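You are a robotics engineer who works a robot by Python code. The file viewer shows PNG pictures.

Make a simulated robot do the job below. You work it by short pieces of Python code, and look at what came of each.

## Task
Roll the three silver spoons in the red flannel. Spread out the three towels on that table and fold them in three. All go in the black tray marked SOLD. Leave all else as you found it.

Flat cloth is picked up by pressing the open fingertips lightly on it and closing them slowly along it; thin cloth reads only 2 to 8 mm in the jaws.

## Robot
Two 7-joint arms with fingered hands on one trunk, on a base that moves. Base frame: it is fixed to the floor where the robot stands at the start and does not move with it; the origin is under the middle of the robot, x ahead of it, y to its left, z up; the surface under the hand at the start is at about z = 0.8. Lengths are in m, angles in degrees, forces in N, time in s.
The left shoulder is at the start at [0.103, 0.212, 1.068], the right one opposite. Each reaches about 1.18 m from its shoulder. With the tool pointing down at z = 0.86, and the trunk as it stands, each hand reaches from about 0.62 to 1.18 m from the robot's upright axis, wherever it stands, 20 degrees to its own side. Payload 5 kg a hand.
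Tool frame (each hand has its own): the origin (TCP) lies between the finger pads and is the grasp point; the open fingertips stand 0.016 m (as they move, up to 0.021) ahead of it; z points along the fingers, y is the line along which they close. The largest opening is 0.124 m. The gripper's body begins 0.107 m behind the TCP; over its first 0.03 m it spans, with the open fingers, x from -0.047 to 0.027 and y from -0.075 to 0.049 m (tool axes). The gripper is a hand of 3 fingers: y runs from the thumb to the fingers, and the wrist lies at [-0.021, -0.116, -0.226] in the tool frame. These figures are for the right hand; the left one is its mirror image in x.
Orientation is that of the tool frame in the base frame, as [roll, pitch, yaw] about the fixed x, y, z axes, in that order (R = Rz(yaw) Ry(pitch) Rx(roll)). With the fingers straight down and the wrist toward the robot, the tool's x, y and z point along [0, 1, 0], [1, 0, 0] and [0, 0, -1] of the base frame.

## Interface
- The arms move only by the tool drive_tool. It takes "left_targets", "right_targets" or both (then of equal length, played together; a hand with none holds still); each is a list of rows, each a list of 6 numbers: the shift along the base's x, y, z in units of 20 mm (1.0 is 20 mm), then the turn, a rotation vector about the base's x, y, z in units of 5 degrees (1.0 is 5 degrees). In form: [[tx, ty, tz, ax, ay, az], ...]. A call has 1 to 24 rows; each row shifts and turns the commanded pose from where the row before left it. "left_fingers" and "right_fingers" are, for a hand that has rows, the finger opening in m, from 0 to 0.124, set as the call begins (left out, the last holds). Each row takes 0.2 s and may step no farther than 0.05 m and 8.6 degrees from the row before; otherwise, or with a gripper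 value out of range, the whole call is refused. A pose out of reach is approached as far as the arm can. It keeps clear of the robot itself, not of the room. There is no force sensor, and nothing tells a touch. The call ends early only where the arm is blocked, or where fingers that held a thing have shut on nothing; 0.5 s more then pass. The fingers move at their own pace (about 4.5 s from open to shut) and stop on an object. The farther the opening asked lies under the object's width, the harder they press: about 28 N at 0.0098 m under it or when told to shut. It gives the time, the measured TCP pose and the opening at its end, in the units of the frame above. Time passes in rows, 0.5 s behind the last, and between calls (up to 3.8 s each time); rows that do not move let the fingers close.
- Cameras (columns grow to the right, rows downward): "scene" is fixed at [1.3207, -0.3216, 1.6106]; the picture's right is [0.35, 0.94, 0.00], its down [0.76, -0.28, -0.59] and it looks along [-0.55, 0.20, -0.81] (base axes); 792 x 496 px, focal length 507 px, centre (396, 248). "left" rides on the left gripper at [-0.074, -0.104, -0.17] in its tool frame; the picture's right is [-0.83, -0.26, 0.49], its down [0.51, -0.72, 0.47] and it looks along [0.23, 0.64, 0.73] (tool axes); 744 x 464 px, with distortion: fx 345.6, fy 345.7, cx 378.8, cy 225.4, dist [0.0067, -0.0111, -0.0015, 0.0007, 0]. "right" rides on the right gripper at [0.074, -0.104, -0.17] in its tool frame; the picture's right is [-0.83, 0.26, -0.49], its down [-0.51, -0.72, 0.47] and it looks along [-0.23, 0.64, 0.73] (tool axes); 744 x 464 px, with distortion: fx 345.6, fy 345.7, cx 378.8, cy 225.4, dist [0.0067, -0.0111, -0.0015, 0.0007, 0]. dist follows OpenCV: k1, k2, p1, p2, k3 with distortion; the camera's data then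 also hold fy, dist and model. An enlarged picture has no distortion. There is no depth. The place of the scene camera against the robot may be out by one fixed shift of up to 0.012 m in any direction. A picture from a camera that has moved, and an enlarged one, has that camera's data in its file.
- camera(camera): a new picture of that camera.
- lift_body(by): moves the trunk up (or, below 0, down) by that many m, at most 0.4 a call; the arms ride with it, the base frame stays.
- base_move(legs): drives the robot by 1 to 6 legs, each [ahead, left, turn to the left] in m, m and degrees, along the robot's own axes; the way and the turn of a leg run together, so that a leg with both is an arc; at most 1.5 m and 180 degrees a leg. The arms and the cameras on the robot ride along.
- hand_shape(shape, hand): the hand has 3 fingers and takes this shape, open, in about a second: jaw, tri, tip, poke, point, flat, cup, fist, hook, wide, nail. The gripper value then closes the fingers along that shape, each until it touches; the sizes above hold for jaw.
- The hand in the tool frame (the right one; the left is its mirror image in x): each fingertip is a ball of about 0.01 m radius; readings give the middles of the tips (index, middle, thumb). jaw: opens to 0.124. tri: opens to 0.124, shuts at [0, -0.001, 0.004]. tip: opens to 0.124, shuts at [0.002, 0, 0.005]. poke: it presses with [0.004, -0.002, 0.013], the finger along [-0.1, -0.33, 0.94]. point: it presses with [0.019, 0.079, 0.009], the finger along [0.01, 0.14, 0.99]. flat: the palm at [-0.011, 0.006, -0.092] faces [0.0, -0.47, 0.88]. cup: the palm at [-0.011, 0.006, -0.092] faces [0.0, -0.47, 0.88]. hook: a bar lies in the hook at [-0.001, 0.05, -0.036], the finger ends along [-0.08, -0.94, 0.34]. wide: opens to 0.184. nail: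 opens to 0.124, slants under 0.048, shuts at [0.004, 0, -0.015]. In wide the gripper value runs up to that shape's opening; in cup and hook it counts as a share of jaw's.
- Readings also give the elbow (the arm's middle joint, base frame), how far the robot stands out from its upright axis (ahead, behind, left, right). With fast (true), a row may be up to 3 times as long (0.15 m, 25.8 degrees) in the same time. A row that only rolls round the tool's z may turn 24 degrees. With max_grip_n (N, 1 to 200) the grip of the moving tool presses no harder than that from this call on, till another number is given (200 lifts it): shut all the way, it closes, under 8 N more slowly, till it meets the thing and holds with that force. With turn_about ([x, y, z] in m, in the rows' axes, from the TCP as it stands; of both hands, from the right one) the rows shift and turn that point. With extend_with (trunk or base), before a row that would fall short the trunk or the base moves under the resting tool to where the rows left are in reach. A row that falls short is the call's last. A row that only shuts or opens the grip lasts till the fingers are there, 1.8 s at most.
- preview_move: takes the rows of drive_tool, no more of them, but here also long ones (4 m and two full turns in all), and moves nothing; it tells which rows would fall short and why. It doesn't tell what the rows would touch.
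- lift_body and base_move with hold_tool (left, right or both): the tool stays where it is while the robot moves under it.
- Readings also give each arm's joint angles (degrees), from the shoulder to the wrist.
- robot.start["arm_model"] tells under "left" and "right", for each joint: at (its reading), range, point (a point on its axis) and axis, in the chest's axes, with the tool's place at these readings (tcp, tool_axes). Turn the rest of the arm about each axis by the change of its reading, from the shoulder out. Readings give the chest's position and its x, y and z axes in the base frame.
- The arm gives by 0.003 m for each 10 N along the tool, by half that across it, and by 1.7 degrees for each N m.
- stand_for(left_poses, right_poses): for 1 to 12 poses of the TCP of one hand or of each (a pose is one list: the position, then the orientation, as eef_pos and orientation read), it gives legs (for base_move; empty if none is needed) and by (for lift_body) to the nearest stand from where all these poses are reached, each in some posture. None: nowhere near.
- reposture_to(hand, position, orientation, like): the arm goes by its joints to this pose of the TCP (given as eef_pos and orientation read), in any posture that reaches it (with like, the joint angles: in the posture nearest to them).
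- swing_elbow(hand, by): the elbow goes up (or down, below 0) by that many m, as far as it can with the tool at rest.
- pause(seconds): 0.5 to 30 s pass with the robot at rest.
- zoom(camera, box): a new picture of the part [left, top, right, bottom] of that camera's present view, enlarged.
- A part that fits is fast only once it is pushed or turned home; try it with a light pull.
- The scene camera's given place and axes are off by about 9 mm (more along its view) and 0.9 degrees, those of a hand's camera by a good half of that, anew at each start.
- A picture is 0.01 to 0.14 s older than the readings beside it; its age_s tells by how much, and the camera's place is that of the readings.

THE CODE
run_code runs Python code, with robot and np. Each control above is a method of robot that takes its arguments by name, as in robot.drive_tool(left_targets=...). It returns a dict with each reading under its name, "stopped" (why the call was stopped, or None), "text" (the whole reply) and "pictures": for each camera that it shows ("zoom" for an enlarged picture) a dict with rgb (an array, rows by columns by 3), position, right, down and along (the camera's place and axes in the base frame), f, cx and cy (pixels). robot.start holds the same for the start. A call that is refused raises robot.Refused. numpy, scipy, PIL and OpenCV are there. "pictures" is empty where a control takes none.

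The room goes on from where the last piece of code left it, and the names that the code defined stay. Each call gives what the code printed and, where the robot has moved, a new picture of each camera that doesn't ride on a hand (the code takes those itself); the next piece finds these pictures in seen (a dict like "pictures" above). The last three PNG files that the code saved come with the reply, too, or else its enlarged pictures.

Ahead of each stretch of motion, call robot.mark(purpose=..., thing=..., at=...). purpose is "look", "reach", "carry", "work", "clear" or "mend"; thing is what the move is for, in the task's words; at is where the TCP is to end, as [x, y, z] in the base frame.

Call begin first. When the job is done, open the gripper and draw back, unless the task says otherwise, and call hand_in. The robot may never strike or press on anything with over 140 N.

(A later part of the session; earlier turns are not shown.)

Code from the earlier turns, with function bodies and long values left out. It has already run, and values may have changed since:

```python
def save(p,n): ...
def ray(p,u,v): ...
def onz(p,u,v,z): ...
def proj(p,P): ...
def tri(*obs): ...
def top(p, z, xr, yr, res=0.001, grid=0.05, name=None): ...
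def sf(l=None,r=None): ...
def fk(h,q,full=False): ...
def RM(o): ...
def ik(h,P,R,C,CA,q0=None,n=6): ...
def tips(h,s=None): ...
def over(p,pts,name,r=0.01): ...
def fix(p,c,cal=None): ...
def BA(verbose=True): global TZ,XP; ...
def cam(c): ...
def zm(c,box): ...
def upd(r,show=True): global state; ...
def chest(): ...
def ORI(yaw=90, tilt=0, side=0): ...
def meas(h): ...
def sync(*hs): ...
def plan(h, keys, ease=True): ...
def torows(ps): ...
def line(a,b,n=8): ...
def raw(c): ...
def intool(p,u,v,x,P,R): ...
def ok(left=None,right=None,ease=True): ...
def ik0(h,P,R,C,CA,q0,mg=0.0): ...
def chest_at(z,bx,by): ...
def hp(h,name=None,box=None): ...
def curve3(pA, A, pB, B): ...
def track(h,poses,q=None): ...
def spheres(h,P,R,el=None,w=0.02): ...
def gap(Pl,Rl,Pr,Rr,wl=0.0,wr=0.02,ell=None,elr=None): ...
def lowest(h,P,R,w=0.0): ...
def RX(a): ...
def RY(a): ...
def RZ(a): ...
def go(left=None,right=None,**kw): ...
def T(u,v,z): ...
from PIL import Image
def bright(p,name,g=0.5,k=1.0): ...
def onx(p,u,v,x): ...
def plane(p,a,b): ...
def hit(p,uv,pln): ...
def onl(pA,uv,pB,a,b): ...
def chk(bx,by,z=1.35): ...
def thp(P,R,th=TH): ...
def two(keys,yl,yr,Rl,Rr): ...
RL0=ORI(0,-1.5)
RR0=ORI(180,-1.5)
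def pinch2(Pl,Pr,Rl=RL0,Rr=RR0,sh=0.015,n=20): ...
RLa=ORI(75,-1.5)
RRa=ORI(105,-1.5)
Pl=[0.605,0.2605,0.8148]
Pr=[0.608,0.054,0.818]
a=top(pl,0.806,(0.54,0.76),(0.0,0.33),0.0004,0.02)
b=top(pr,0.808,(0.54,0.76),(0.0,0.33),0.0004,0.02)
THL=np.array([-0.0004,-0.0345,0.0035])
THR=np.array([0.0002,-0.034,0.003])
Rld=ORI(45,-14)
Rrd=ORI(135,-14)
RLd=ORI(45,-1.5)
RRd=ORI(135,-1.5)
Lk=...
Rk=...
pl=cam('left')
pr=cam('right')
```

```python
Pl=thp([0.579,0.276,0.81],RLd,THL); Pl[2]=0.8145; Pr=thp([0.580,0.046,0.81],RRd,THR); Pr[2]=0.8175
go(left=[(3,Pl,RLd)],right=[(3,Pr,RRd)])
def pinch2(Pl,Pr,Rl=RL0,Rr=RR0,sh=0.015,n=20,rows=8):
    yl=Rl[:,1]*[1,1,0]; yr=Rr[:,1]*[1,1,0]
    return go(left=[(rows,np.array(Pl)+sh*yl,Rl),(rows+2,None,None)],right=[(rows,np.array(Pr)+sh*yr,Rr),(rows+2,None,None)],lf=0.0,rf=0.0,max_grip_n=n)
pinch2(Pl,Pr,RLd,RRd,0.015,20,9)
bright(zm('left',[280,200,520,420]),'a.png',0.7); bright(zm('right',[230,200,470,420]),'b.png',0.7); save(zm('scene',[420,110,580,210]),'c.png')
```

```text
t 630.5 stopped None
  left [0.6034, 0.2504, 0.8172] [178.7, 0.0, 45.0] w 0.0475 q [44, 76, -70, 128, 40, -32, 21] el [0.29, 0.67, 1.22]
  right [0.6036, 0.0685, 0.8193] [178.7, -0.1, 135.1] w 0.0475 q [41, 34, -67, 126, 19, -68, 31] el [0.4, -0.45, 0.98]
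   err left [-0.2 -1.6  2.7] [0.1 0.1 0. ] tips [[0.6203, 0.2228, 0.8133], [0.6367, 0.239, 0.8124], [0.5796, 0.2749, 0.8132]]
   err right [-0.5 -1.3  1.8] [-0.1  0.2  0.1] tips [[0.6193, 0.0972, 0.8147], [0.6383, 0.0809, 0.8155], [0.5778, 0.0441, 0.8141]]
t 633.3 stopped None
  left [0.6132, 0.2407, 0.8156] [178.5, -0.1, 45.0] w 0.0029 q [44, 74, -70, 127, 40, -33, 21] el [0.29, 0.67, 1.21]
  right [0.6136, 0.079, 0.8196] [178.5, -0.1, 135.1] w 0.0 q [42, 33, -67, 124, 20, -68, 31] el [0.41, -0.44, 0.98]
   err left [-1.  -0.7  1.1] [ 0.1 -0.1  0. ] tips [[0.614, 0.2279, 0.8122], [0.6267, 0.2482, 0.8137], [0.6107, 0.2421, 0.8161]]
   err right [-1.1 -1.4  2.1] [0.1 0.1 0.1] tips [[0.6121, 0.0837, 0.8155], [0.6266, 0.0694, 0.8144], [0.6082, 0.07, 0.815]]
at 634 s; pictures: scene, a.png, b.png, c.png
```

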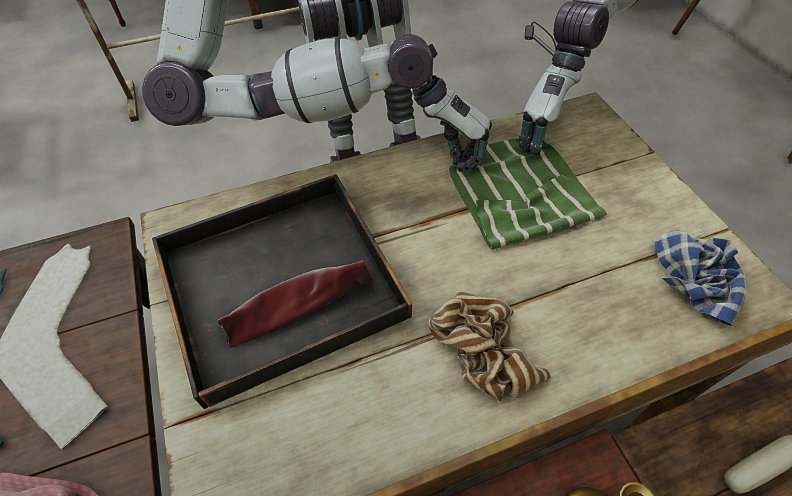

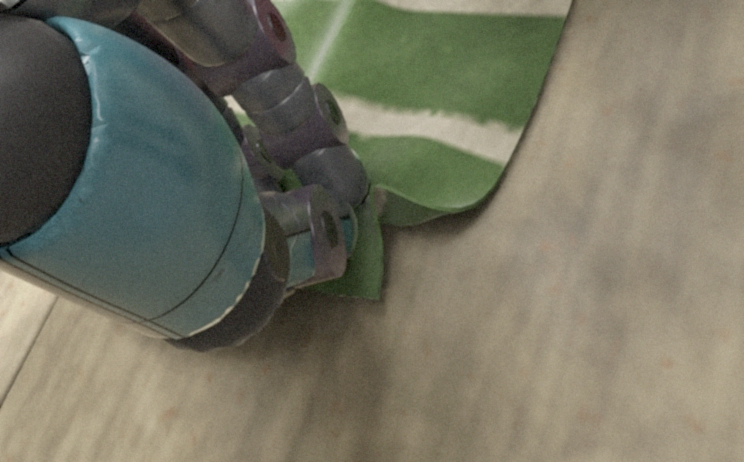

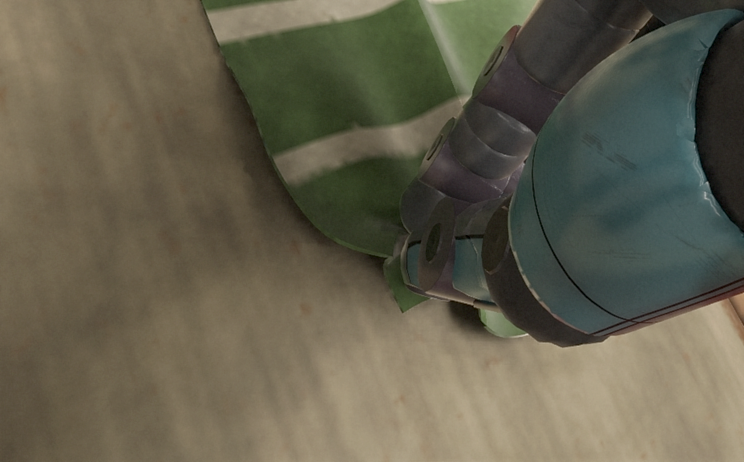

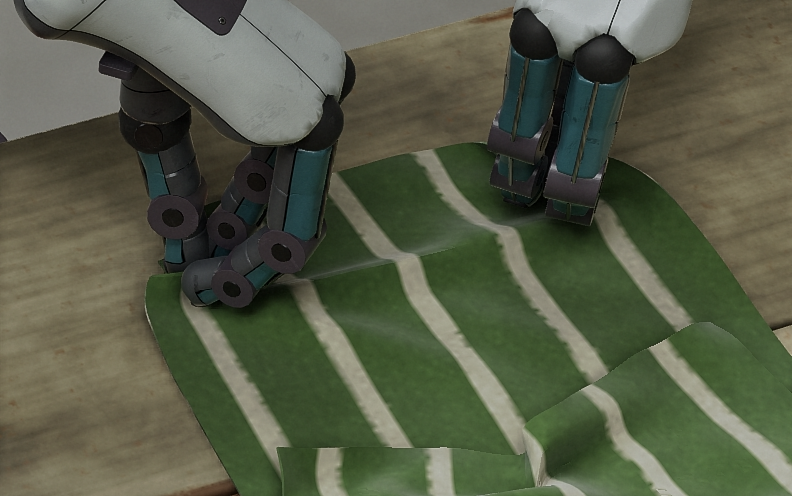

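```python
for a in (30,40):
    track('left',[([0.78,0.245,0.845],RY(a)@RLd)]); track('right',[([0.78,0.083,0.845],RY(a)@RRd)]); print(gap([0.78,0.245,0.845],RY(a)@RLd,[0.78,0.083,0.845],RY(a)@RRd,0.04,0.04))
robot.mark(purpose='work',thing='green towel: fold the near third over',at=[0.78,0.164,0.845])
go(left=[(3,[0.63,0.242,0.842],RY(4)@RLd),(7,[0.685,0.244,0.88],RY(16)@RLd)],right=[(3,[0.63,0.081,0.845],RY(4)@RRd),(7,[0.685,0.083,0.883],RY(16)@RRd)])
pl=cam('left');pr=cam('right'); save(pl,'a.png'); save(pr,'b.png'); save(zm('scene',[420,90,660,270]),'c.png')
```

```text
left [0.78  0.245 0.845] 0.0 [ 62  51 -62  91  88 -70  -9] [0.45 0.57 1.14]
right [0.78  0.083 0.845] 0.0 [ 57  19 -53  88  61 -81  12] [ 0.52 -0.33  1.02]
0.035
left [0.78  0.245 0.845] 0.0 [ 63  47 -61  83  91 -80  -9] [0.48 0.54 1.13]
right [0.78  0.083 0.845] 0.0 [ 58  16 -51  80  67 -87  10] [ 0.54 -0.31  1.02]
0.035
t 634.9 stopped stopped in row 6 (left hand): the held thing left the tool; the commanded pose is now the measured one
  left [0.6608, 0.2421, 0.8633] [-174.1, 7.3, 45.2] w 0.0 q [58, 71, -70, 122, 68, -44, 7] el [0.34, 0.66, 1.22]
  right [0.6603, 0.0807, 0.8661] [-174.0, -7.8, 134.7] w 0.0 q [50, 30, -62, 119, 40, -74, 28] el [0.46, -0.42, 1.0]
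STOPPED time_s: 634.9
left_eef_pos: [0.6608, 0.2421, 0.8633]
left_orientation: [-174.1, 7.3, 45.2]
left_grip_width: 0.0
left_shape: jaw
left_fingertips: [[-0.0088, 0.0071, 0.0044], [0.0157, 0.0037, 0.0044], [0.0017, -0.0056, 0.0026]]
left_joint angles: [57.6, 70.9, -70.5, 121.8, 67.6, -44.5, 6.9]
left_elbow: [0.3402, 0.6559, 1.215]
right_eef_pos: [0.6603, 0.0807, 0.8661]
right_orientation: [-174.0, -7.8, 134.7]
right_grip_width: 0.0
right_shape: jaw
right_fingertips: [[0.0044, 0.0022, 0.0042], [-0.016, 0.0023, 0.0052], [-0.0025, -0.0103, 0.0043]]
right_joint angles: [50.2, 30.1, -62.0, 119.0, 39.5, -74.2, 28.2]
right_elbow: [0.463, -0.421, 1.005]
left joints allow a turn about the tool's z of: [190.0, -140.0]
right joints allow a turn about the tool's z of: [60.0, -210.0]
trunk travel left (down, up): [-0.528, 0.035]
robot x, y, heading: [0.168, 0.0055, -0.1]
stands out: [0.57, 0.26, 0.74, 0.51]
chest position: [0.1838, 0.0036, 1.3498]
chest axes: [[0.967, -0.0026, -0.2548], [0.0027, 1.0, 0.0001], [0.2548, -0.0008, 0.967]]
stopped in row 6 (left hand): the held thing left the tool; the commanded pose is now the measured one
at 635 s; pictures: scene, a.png, b.png, c.png
```

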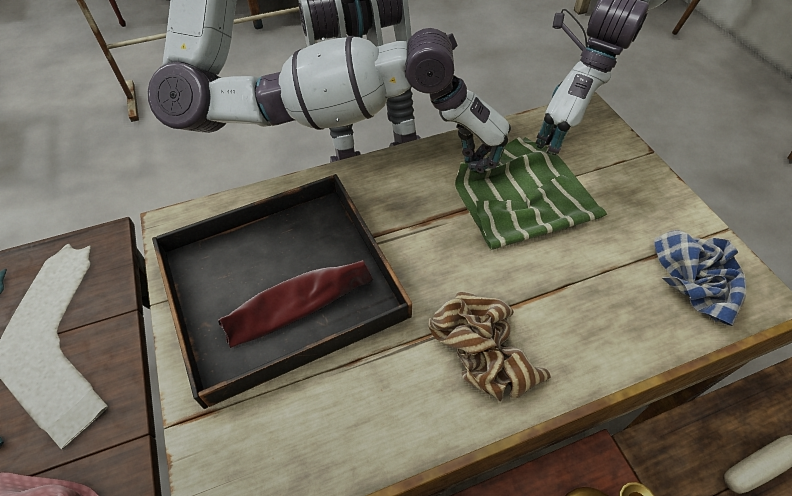

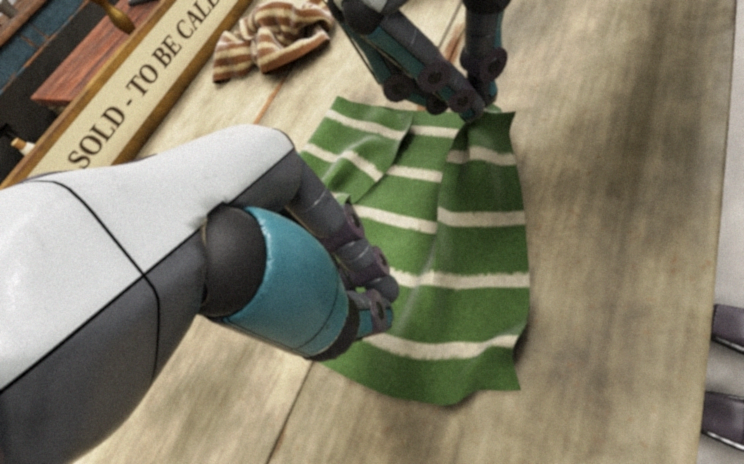

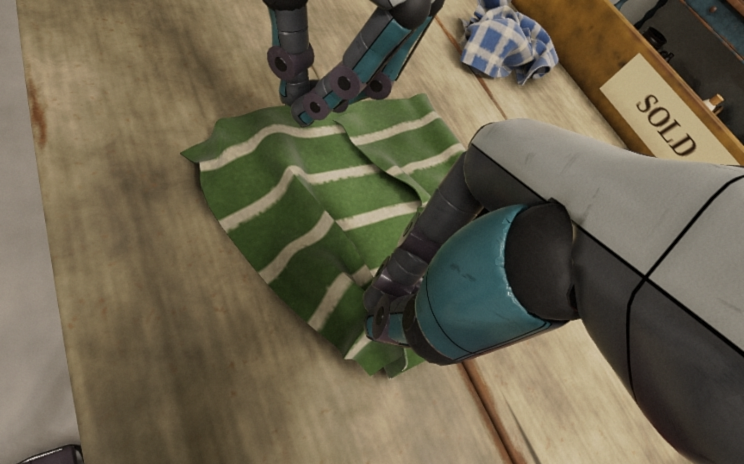

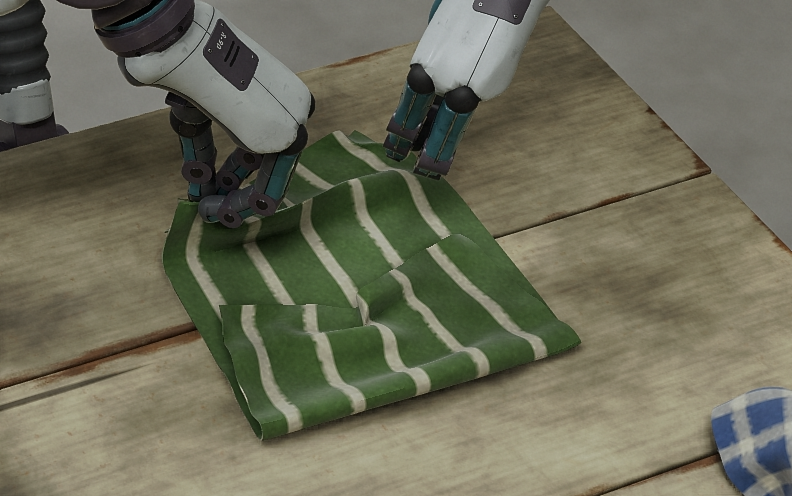

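```python
sync()
zl=zm('left',[330,230,560,430]); zr=zm('right',[160,80,380,260]); zg=zm('scene',[490,115,590,185])
bright(zl,'a.png',0.7); bright(zr,'b.png',0.7); bright(zg,'c.png',0.7)
```

```text
at 635 s; pictures: a.png, b.png, c.png
```

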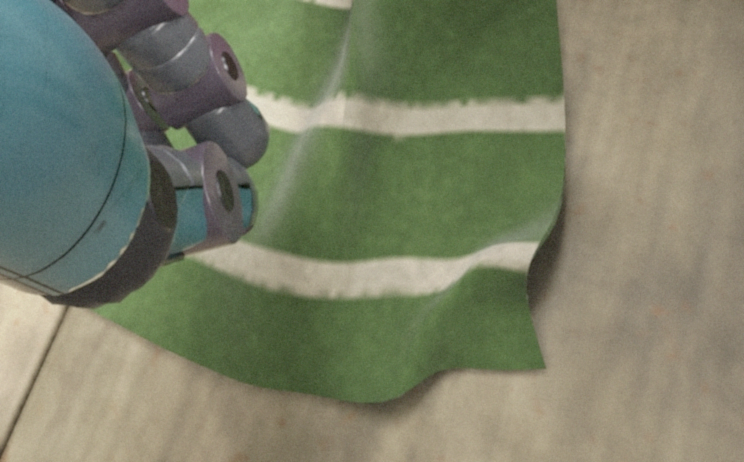

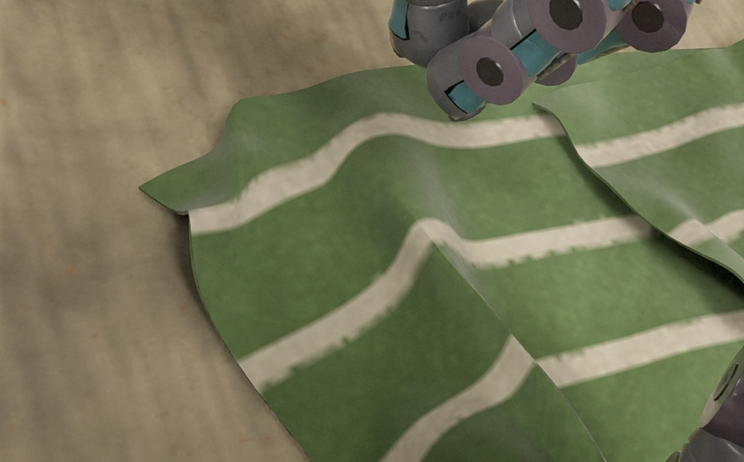

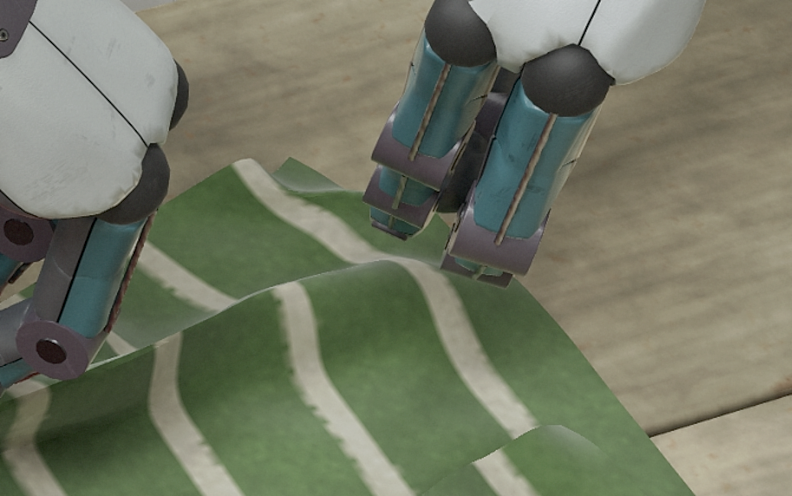

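```python
print('corner',tri((zl,546,368),(zr,139,187),(zg,290,157)))
print('s1 end',tri((zl,533,255),(zr,190,222),(zg,243,161)))
print('s2 end',tri((zl,564,115),(zr,250,375)))
print('side hump',tri((zl,385,400),(zr,240,100)))
print('ridge s2',tri((zl,320,115),(zr,428,228),(zg,288,286)))
print('ridge s1',tri((zl,255,258),(zr,385,123),(zg,405,262)))
```

```text
corner (array([0.5772, 0.2495, 0.8061]), [0.0011, 0.0011, 0.0005])
s1 end (array([0.5865, 0.2253, 0.8196]), [0.0008, 0.0011, 0.0007])
s2 end (array([0.5908, 0.1815, 0.8071]), [0.0011, 0.0011])
side hump (array([0.6112, 0.2741, 0.8131]), [0.001, 0.001])
ridge s2 (array([0.6499, 0.2078, 0.8272]), [0.0029, 0.0005, 0.0026])
ridge s1 (array([0.651 , 0.2511, 0.8243]), [0.0056, 0.0008, 0.005])
at 635 s; pictures: none, as the robot has not moved
```

```python
R11=ORI(14,-1.5); Pl=np.array([0.605,0.2205,0.8145])
print(gap(Pl,R11,*meas('right'),0.045,0), gap(Pl+[0,-0.02,0.03],R11,*meas('right'),0.0,0))
robot.mark(purpose='mend',thing='green towel near left corner',at=Pl.round(3).tolist())
go(left=[(5,[0.615,0.224,0.853],ORI(20,-1.5)),(8,[0.605,0.2205,0.835],R11),(11,Pl,R11),(12,None,None)],lf=0.045)
bright(zm('left',[280,200,520,420]),'a.png',0.7); bright(zm('right',[130,60,400,260]),'b.png',0.7)
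```

```text
0.047 0.039
t 638.3 stopped None
  left [0.6037, 0.2204, 0.8177] [178.7, 0.0, 14.1] w 0.0433 q [54, 71, -75, 121, 81, -37, -36] el [0.33, 0.66, 1.21]
  right [0.6586, 0.0808, 0.8664] [-174.3, -7.7, 134.6] w 0.0 q [50, 30, -62, 119, 39, -74, 28] el [0.46, -0.42, 1.0]
   err left [-1.3 -0.1  3.2] [0.2 0.  0.1] tips [[0.6035, 0.1869, 0.8128], [0.6268, 0.1943, 0.8132], [0.5953, 0.2518, 0.813]]
at 638 s; pictures: scene, a.png, b.png
```

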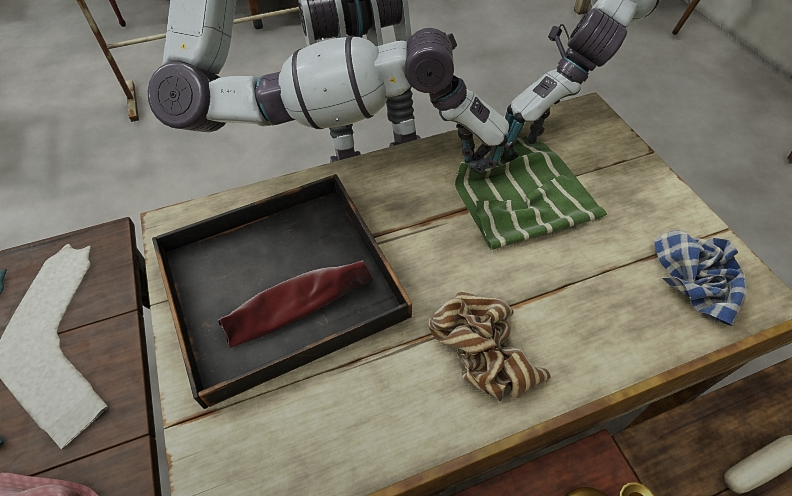

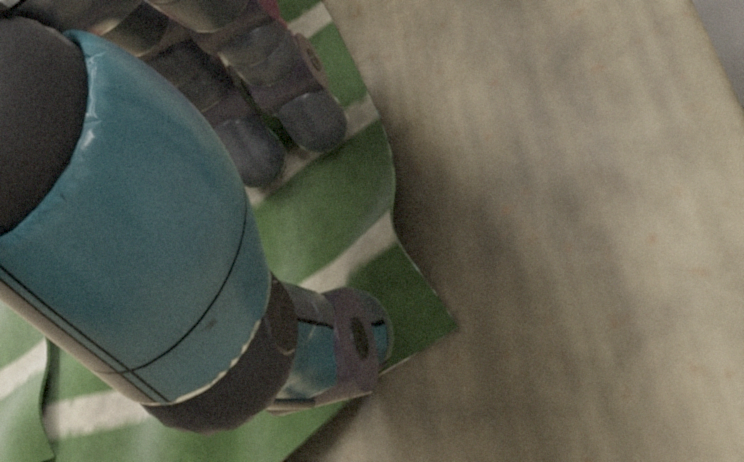

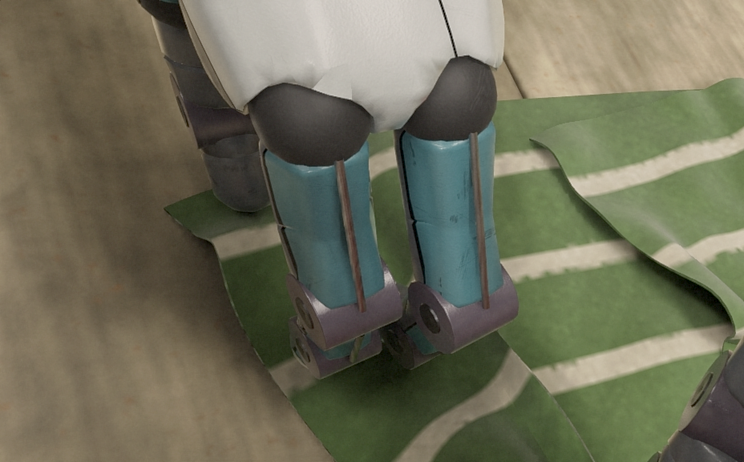

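```python
yl=R11[:,1]*[1,1,0]
go(left=[(8,Pl+0.021*yl,R11),(10,None,None)],right=[(5,[0.652,0.083,0.858],None),(10,None,None)],lf=0.0,max_grip_n=20)
bright(zm('left',[280,200,520,420]),'a.png',0.7)
robot.mark(purpose='work',thing='green towel: fold the near third over',at=[0.78,0.155,0.845])
go(left=[(2,[0.613,0.202,0.835],R11),(6,[0.65,0.212,0.875],RY(10)@ORI(25,-1.5))],right=[(6,[0.668,0.080,0.872],RY(12)@RRd)])
pl=cam('left');pr=cam('right'); save(pl,'b.png'); save(pr,'c.png')
```

```text
t 640.8 stopped None
  left [0.6092, 0.2008, 0.8179] [178.6, -0.1, 14.1] w 0.0 q [54, 69, -74, 122, 78, -38, -33] el [0.34, 0.65, 1.19]
  right [0.6507, 0.083, 0.859] [-174.3, -7.6, 134.6] w 0.0 q [49, 30, -62, 119, 38, -74, 29] el [0.46, -0.42, 1.0]
   err left [-0.9  0.7  3.4] [ 0.1 -0.1  0.1] tips [[0.6027, 0.1937, 0.8126], [0.6241, 0.2014, 0.8128], [0.6063, 0.214, 0.8121]]
   err right [-1.3  0.   1. ] [ 0.1 -0.4 -0.1] tips [[0.6485, 0.0878, 0.8552], [0.6626, 0.0735, 0.8515], [0.6445, 0.074, 0.8554]]
t 643.2 stopped None
  left [0.6483, 0.2117, 0.875] [-177.3, 9.0, 25.3] w 0.0 q [61, 68, -72, 119, 85, -47, -20] el [0.36, 0.65, 1.21]
  right [0.6669, 0.0801, 0.8724] [-173.2, -8.1, 134.5] w 0.0 q [51, 30, -61, 118, 41, -75, 28] el [0.47, -0.42, 1.01]
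   err left [-1.7 -0.3  0. ] [-0.  -0.1 -0. ] tips [[0.6425, 0.2035, 0.8707], [0.6618, 0.2177, 0.8685], [0.6405, 0.2223, 0.8719]]
   err right [-1.1  0.1  0.4] [-0.1 -0.4  0.1] tips [[0.6646, 0.0848, 0.8686], [0.6787, 0.0705, 0.8648], [0.6607, 0.0711, 0.869]]
at 643 s; pictures: scene, a.png, b.png, c.png
```

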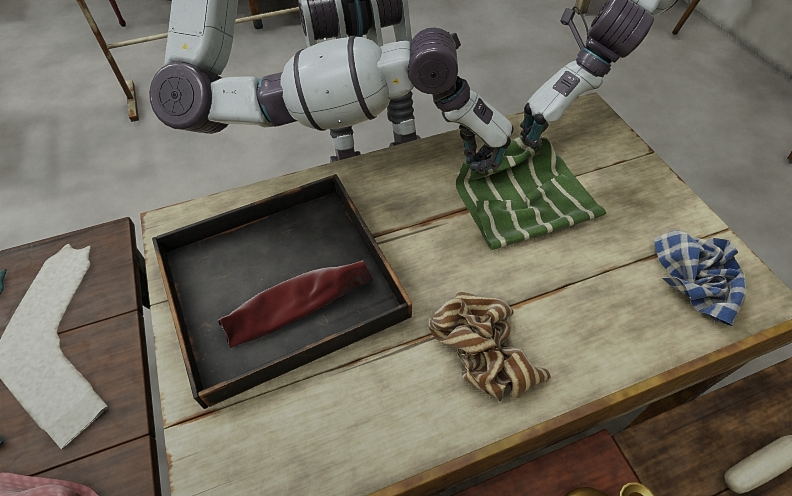

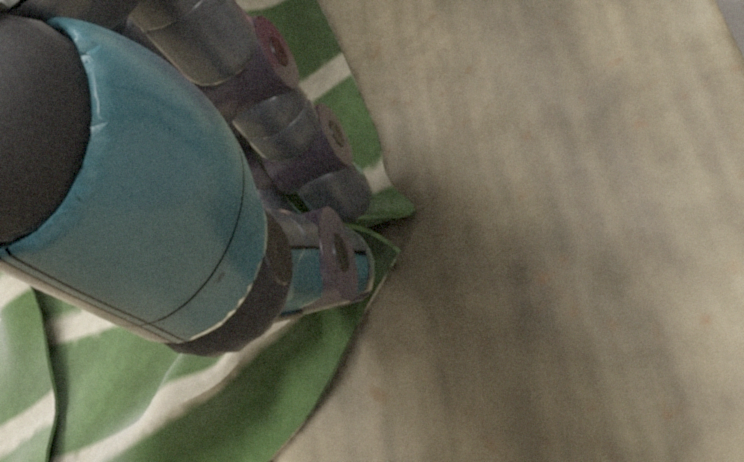

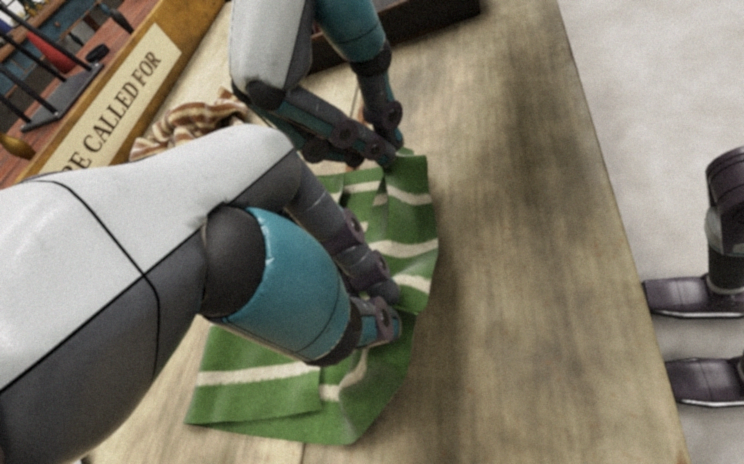

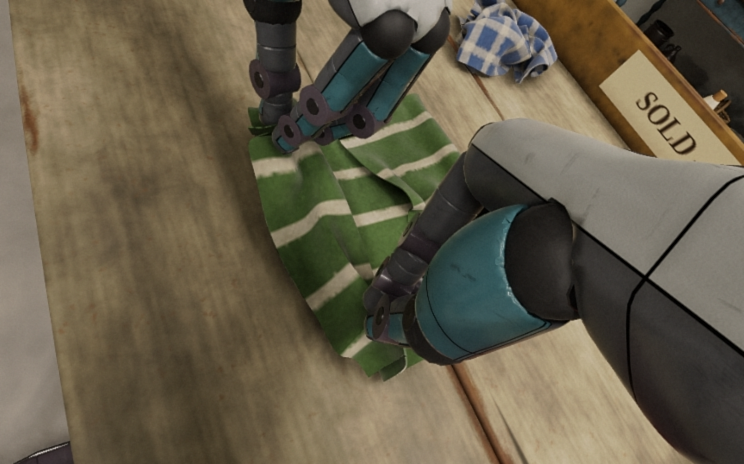

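```python
Rle=RY(35)@ORI(35,-1.5); Rre=RY(35)@ORI(138,-1.5)
Lk=[(5,[0.71,0.218,0.895],RY(22)@ORI(30,-1.5)),(11,[0.768,0.221,0.86],Rle)]
Rk=[(5,[0.712,0.08,0.884],RY(23)@RRd),(11,[0.758,0.08,0.856],Rre)]
print(gap(Lk[-1][1],Rle,Rk[-1][1],Rre,0,0),gap(Lk[-1][1],Rle,Rk[-1][1],Rre,0.04,0.04))
go(left=Lk,right=Rk)
pl=cam('left');pr=cam('right'); save(pl,'a.png'); save(pr,'b.png')
a=top(pl,0.812,(0.64,0.88),(0.0,0.33),0.0005,0.02); b=top(pr,0.815,(0.64,0.88),(0.0,0.33),0.0005,0.02)
Image.fromarray(np.vstack([a,b])).save('c.png')
```

```text
0.012 0.008
t 645.9 stopped None
  left [0.7667, 0.2213, 0.8596] [-159.8, 27.8, 40.5] w 0.0 q [70, 50, -72, 88, 101, -71, -17] el [0.48, 0.56, 1.16]
  right [0.7564, 0.0799, 0.8567] [-156.6, -24.8, 132.3] w 0.0 q [59, 21, -56, 89, 69, -81, 12] el [0.53, -0.35, 1.03]
   err left [-1.3  0.3 -0.4] [ 0.  -0.3  0.1] tips [[0.7618, 0.2144, 0.8581], [0.7732, 0.2301, 0.849], [0.7578, 0.2317, 0.8598]]
   err right [-1.6 -0.1  0.7] [-0.2 -0.4 -0.1] tips [[0.7526, 0.0846, 0.8543], [0.7656, 0.0709, 0.8442], [0.7502, 0.0704, 0.8565]]
at 646 s; pictures: scene, a.png, b.png, c.png
```

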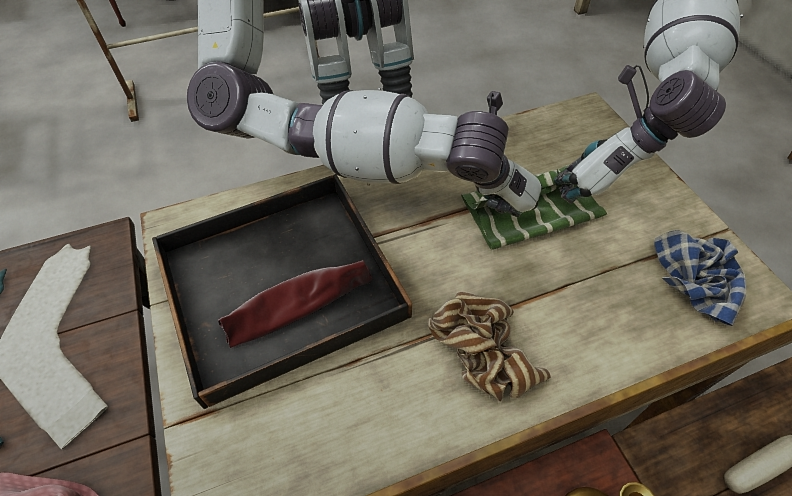

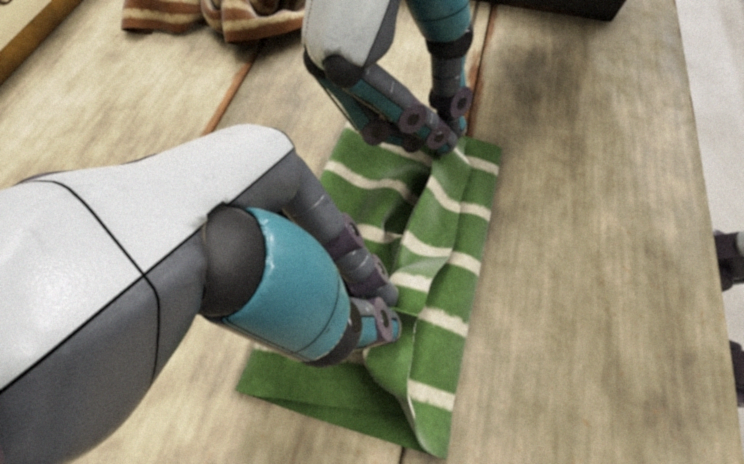

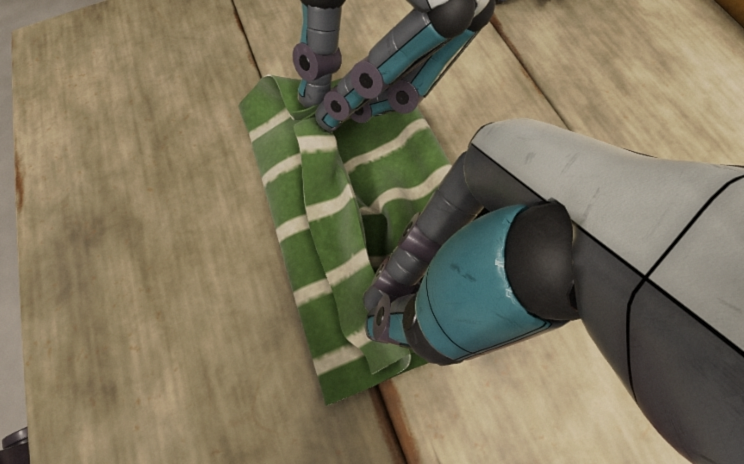

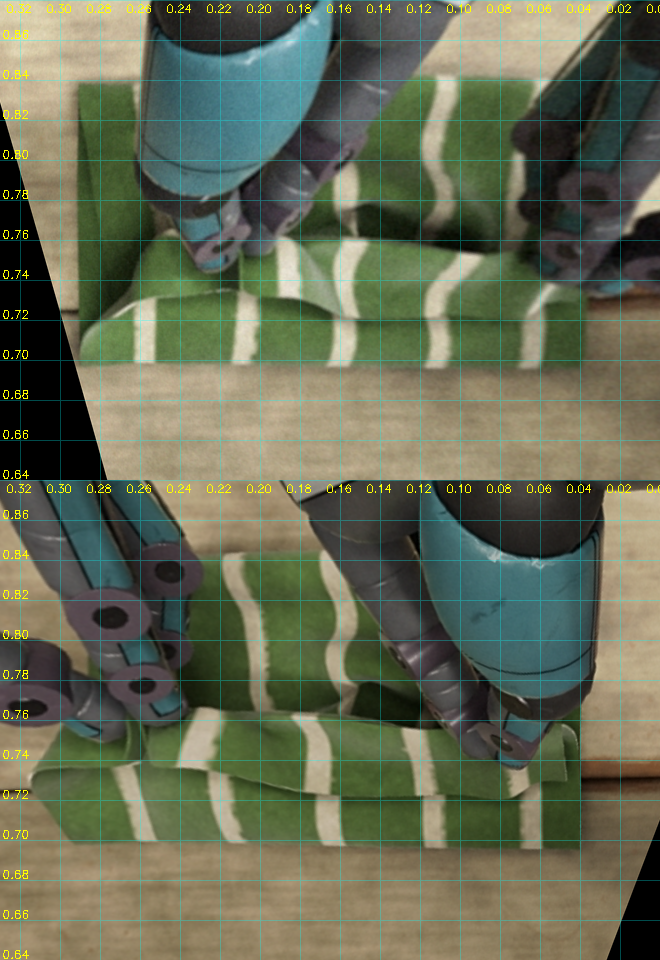

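```python
go(left=[(4,[0.79,0.222,0.85],Rle)],right=[(4,[0.78,0.079,0.848],Rre)])
robot.mark(purpose='clear',thing='green towel second fold',at=[0.83,0.16,0.87])
go(left=[(2,[0.793,0.226,0.85],Rle),(7,[0.815,0.255,0.85],Rle),(11,[0.83,0.27,0.88],RY(20)@ORI(35,-1.5))],
   right=[(2,[0.783,0.077,0.848],Rre),(7,[0.81,0.052,0.85],Rre),(11,[0.825,0.045,0.88],RY(20)@ORI(138,-1.5))],lf=0.03,rf=0.03)
pl=cam('left');pr=cam('right'); save(pl,'a.png'); save(pr,'b.png'); save(zm('scene',[440,140,640,270]),'c.png')
```

```text
t 647.4 stopped None
  left [0.7888, 0.2219, 0.8499] [-159.9, 27.7, 40.4] w 0.0 q [71, 48, -73, 83, 101, -71, -20] el [0.5, 0.55, 1.16]
  right [0.7787, 0.0796, 0.8488] [-156.4, -25.2, 132.3] w 0.0 q [60, 19, -56, 84, 70, -81, 9] el [0.54, -0.34, 1.03]
   err left [-1.2 -0.1 -0.1] [ 0.  -0.4  0. ] tips [[0.7839, 0.2151, 0.8484], [0.7953, 0.2307, 0.8393], [0.7799, 0.2323, 0.85]]
   err right [-1.3  0.6  0.8] [-0. -0.  0.] tips [[0.7749, 0.0843, 0.8464], [0.7878, 0.0707, 0.8362], [0.7725, 0.0701, 0.8486]]
t 650.4 stopped None
  left [0.8282, 0.2697, 0.8807] [-169.7, 16.0, 36.8] w 0.0286 q [70, 54, -69, 88, 97, -64, -26] el [0.47, 0.58, 1.18]
  right [0.823, 0.0455, 0.8811] [-168.0, -14.9, 136.3] w 0.0288 q [61, 25, -56, 91, 63, -75, 7] el [0.54, -0.38, 1.05]
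   err left [-1.8 -0.3  0.7] [ 0.2 -0.2  0.1] tips [[0.8331, 0.2453, 0.8739], [0.8526, 0.2583, 0.8678], [0.8121, 0.2909, 0.8811]]
   err right [-2.   0.5  1.1] [0.3 0.  0. ] tips [[0.8319, 0.0696, 0.8731], [0.8493, 0.0534, 0.8669], [0.8053, 0.0257, 0.8836]]
at 650 s; pictures: scene, a.png, b.png, c.png
```

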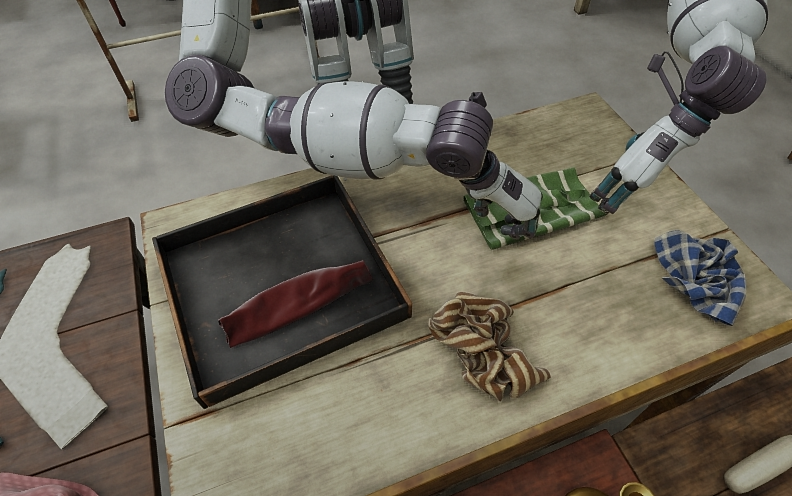

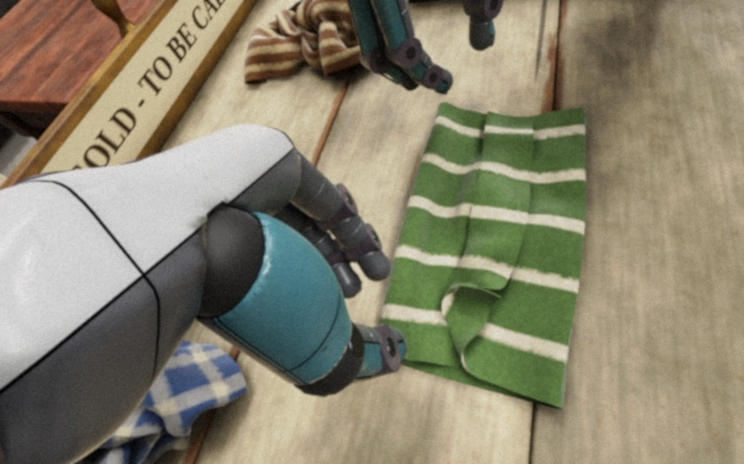

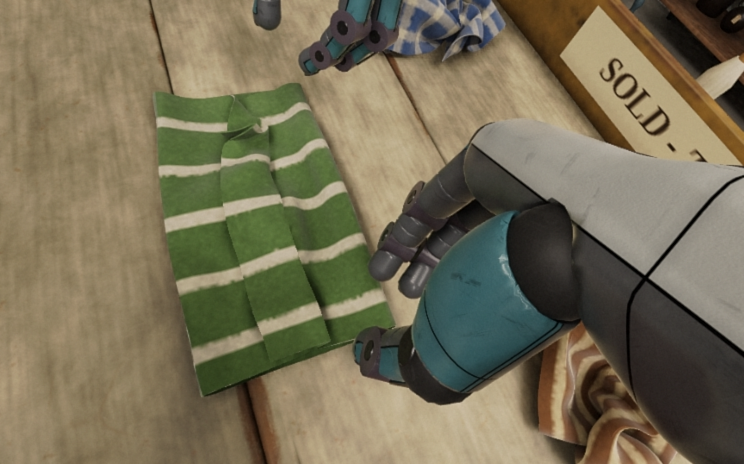

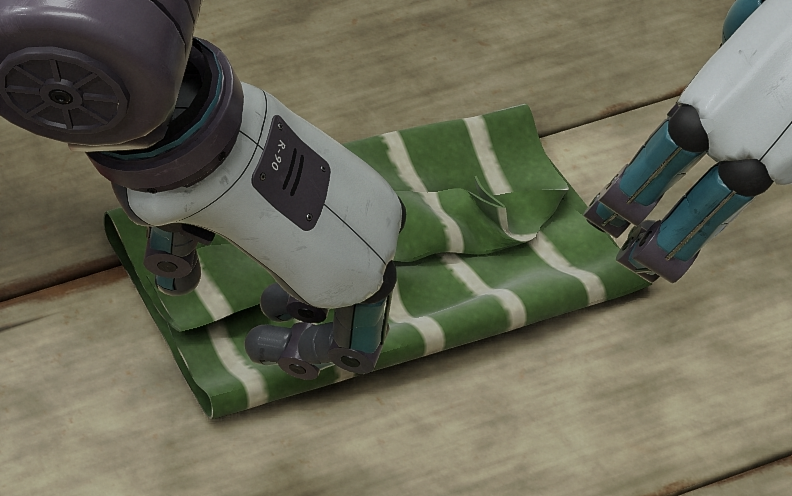

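```python
zl=zm('left',[390,230,600,420]); zr=zm('right',[140,70,340,230]); zr2=zm('right',[170,250,400,410]); zl2=zm('left',[410,90,600,240]); zg=zm('scene',[530,160,610,220])
Image.fromarray(np.vstack([zl['rgb'],zr['rgb']]).astype('uint8')).save('a.png'); Image.fromarray(np.vstack([zl2['rgb'],zr2['rgb']]).astype('uint8')).save('b.png'); save(zg,'c.png')
```

```text
at 650 s; pictures: a.png, b.png, c.png
```

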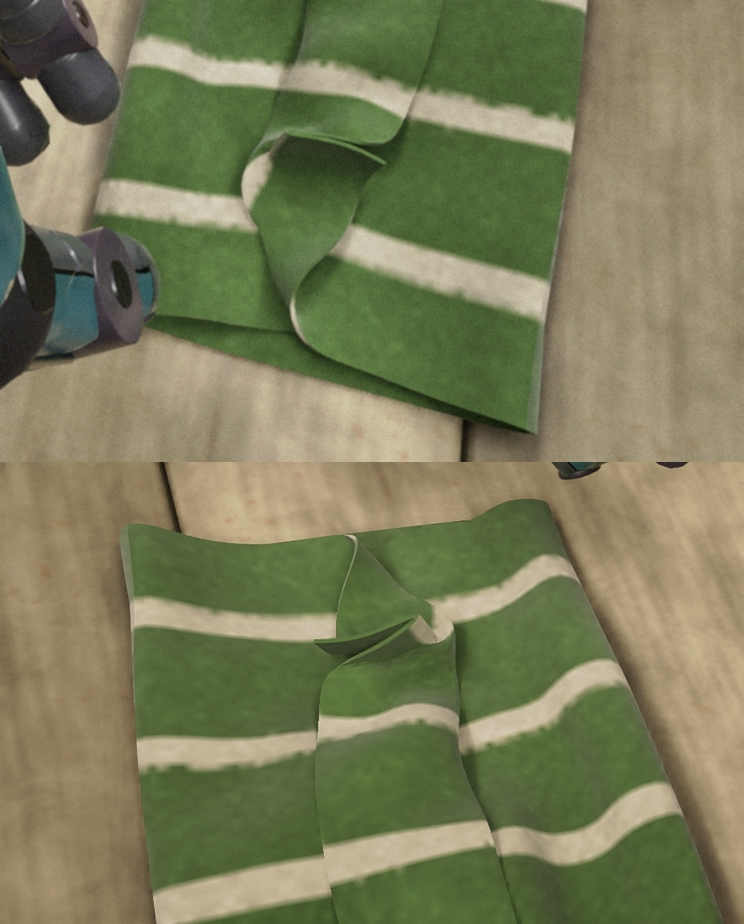

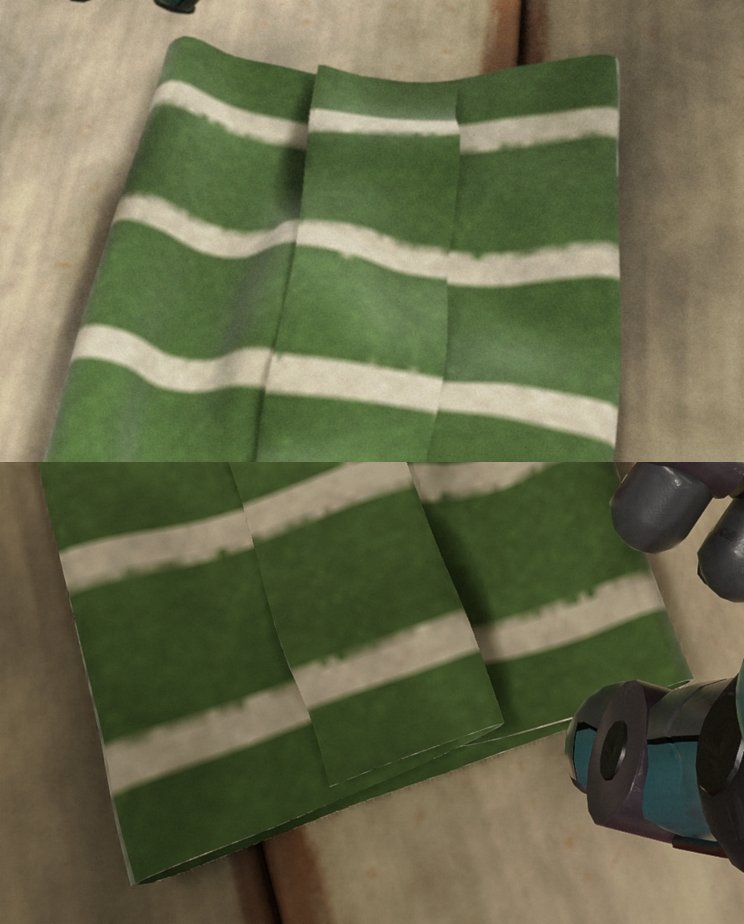

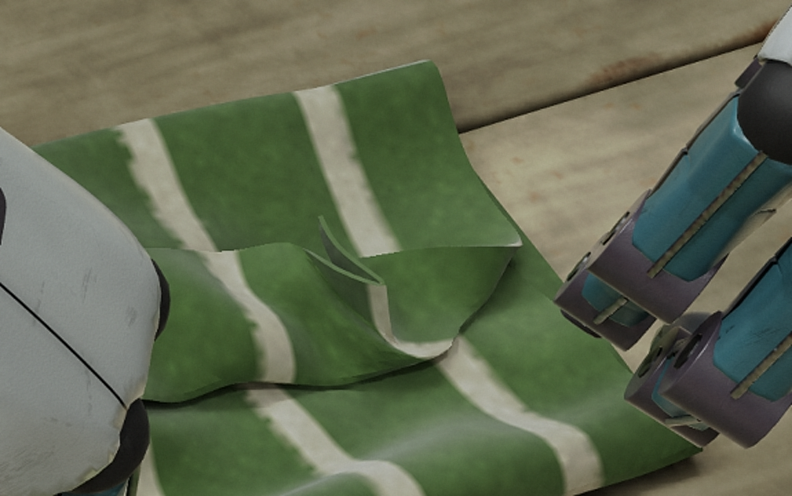

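```python
print('L corner',tri((zl,386,162),(zr,315,640-462),(zg,321,216)))
print('s1 end/peak',tri((zl,285,133),(zr,418,617-462),(zg,385,283)))
print('L side bend',tri((zl,293,320),(zr,354,537-462),(zg,521,243)))
print('s2 end',tri((zl,410,103),(zr,318,728-462),(zg,220,251)))
print('s3 end',tri((zl2,441,396),(zr,324,872-462)))
print('s4 end',tri((zl2,448,266),(zr2,250,524-462)))
print('s5 end',tri((zl2,459,128),(zr2,303,694-462)))
print('R corner',tri((zl2,456,85),(zr2,331,787-462)))
print('R bend',tri((zl2,320,66),(zr2,502,727-462)))
print('crest near R',tri((zl2,618,58),(zr2,133,884-462)),'L',tri((zl,536,432),(zr,124,526-462)))
```

```text
L corner (array([0.7559, 0.2319, 0.8287]), [0.0005, 0.0009, 0.001])
s1 end/peak (array([0.7849, 0.2309, 0.8338]), [0.0008, 0.001, 0.0012])
L side bend (array([0.7744, 0.28  , 0.8188]), [0.0009, 0.0017, 0.001])
s2 end (array([0.7506, 0.2087, 0.8193]), [0.0003, 0.0005, 0.0007])
s3 end (array([0.7438, 0.1619, 0.8208]), [0.0003, 0.0003])
s4 end (array([0.7455, 0.114 , 0.8118]), [0.0001, 0.0001])
s5 end (array([0.7477, 0.0665, 0.8164]), [0.0003, 0.0003])
R corner (array([0.749 , 0.044 , 0.8112]), [0.0004, 0.0004])
R bend (array([0.791 , 0.0426, 0.8143]), [0.0001, 0.0001])
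crest near R (array([0.7063, 0.0389, 0.8207]), [0.0006, 0.0006]) L (array([0.7122, 0.2914, 0.8218]), [0.0009, 0.0009])
at 650 s; pictures: none, as the robot has not moved
```

```python
Rt=ORI(55,-24); TH5=np.array([-0.0004,-0.037,0.0033])
Lk=[(6,thp([0.745,0.262,0.865],Rt,TH5),Rt),(10,thp([0.740,0.253,0.823],Rt,TH5),Rt),(11,thp([0.745,0.253,0.8215],Rt,TH5),Rt),(16,thp([0.79,0.257,0.822],Rt,TH5),Rt),(20,thp([0.822,0.266,0.830],Rt,TH5),Rt)]
Rk=[(10,[0.84,-0.03,0.90],RY(10)@RRd),(20,None,None)]
print([lowest('left',k[1],k[2],0.05) for k in Lk], Lk[1][1]+Rt@np.array([0,0.036,0.005]))
robot.mark(purpose='work',thing='green towel: turn the top flap edge flat',at=Lk[-1][1].round(3).tolist())
go(left=Lk,right=Rk,lf=0.05)
pl=cam('left');pr=cam('right'); save(pl,'a.png'); save(pr,'b.png'); save(zm('scene',[440,140,640,270]),'c.png')
```

```text
[np.float64(0.856), np.float64(0.814), np.float64(0.812), np.float64(0.813), np.float64(0.821)] [0.79542412 0.21467993 0.85113875]
t 656.2 stopped None
  left [0.8468, 0.2474, 0.848] [156.1, -0.2, 54.9] w 0.0482 q [49, 62, -63, 104, 41, -14, 22] el [0.36, 0.62, 1.15]
  right [0.8386, -0.03, 0.9014] [-174.4, -7.1, 134.5] w 0.0288 q [59, 33, -53, 100, 57, -70, 7] el [0.5, -0.45, 1.06]
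   err left [-2.  -0.3 -0.1] [ 0.2 -0.  -0.1] tips [[0.8701, 0.2217, 0.8571], [0.8842, 0.2409, 0.8578], [0.8214, 0.2642, 0.8297]]
   err right [-1.4  0.   1.4] [ 0.   0.  -0.1] tips [[0.85, -0.0066, 0.8948], [0.8673, -0.0237, 0.8918], [0.8197, -0.0488, 0.9011]]
at 657 s; pictures: scene, a.png, b.png, c.png
```

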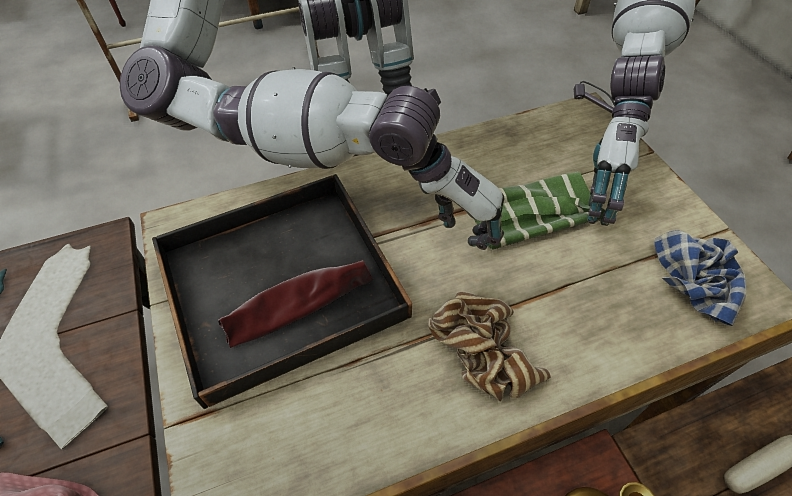

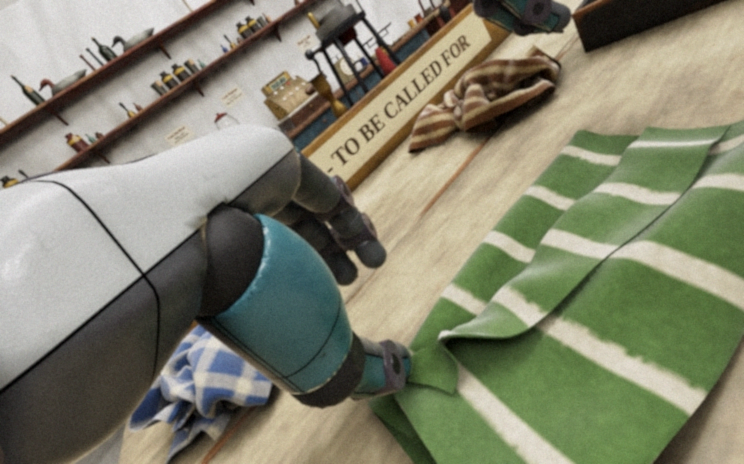

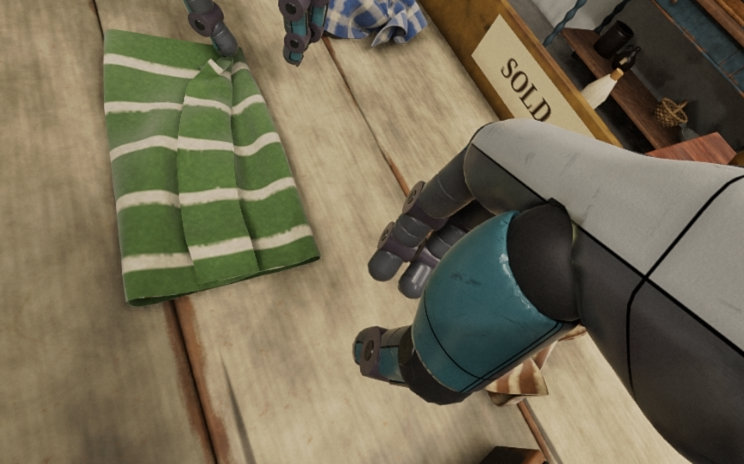

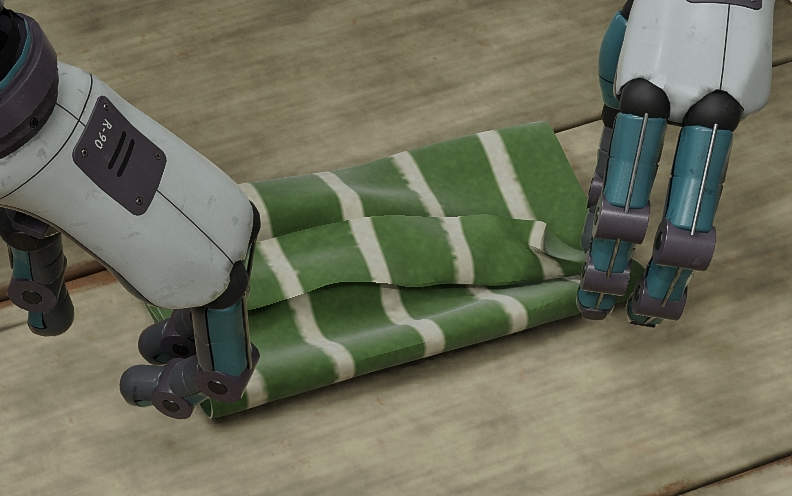

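```python
zl=zm('left',[360,270,580,440]); zr=zm('right',[160,15,290,125]); zg=zm('scene',[550,180,620,230])
bright(zl,'a.png',0.8);bright(zr,'b.png',0.7);bright(zg,'c.png',0.7)
```

```text
at 657 s; pictures: a.png, b.png, c.png
```

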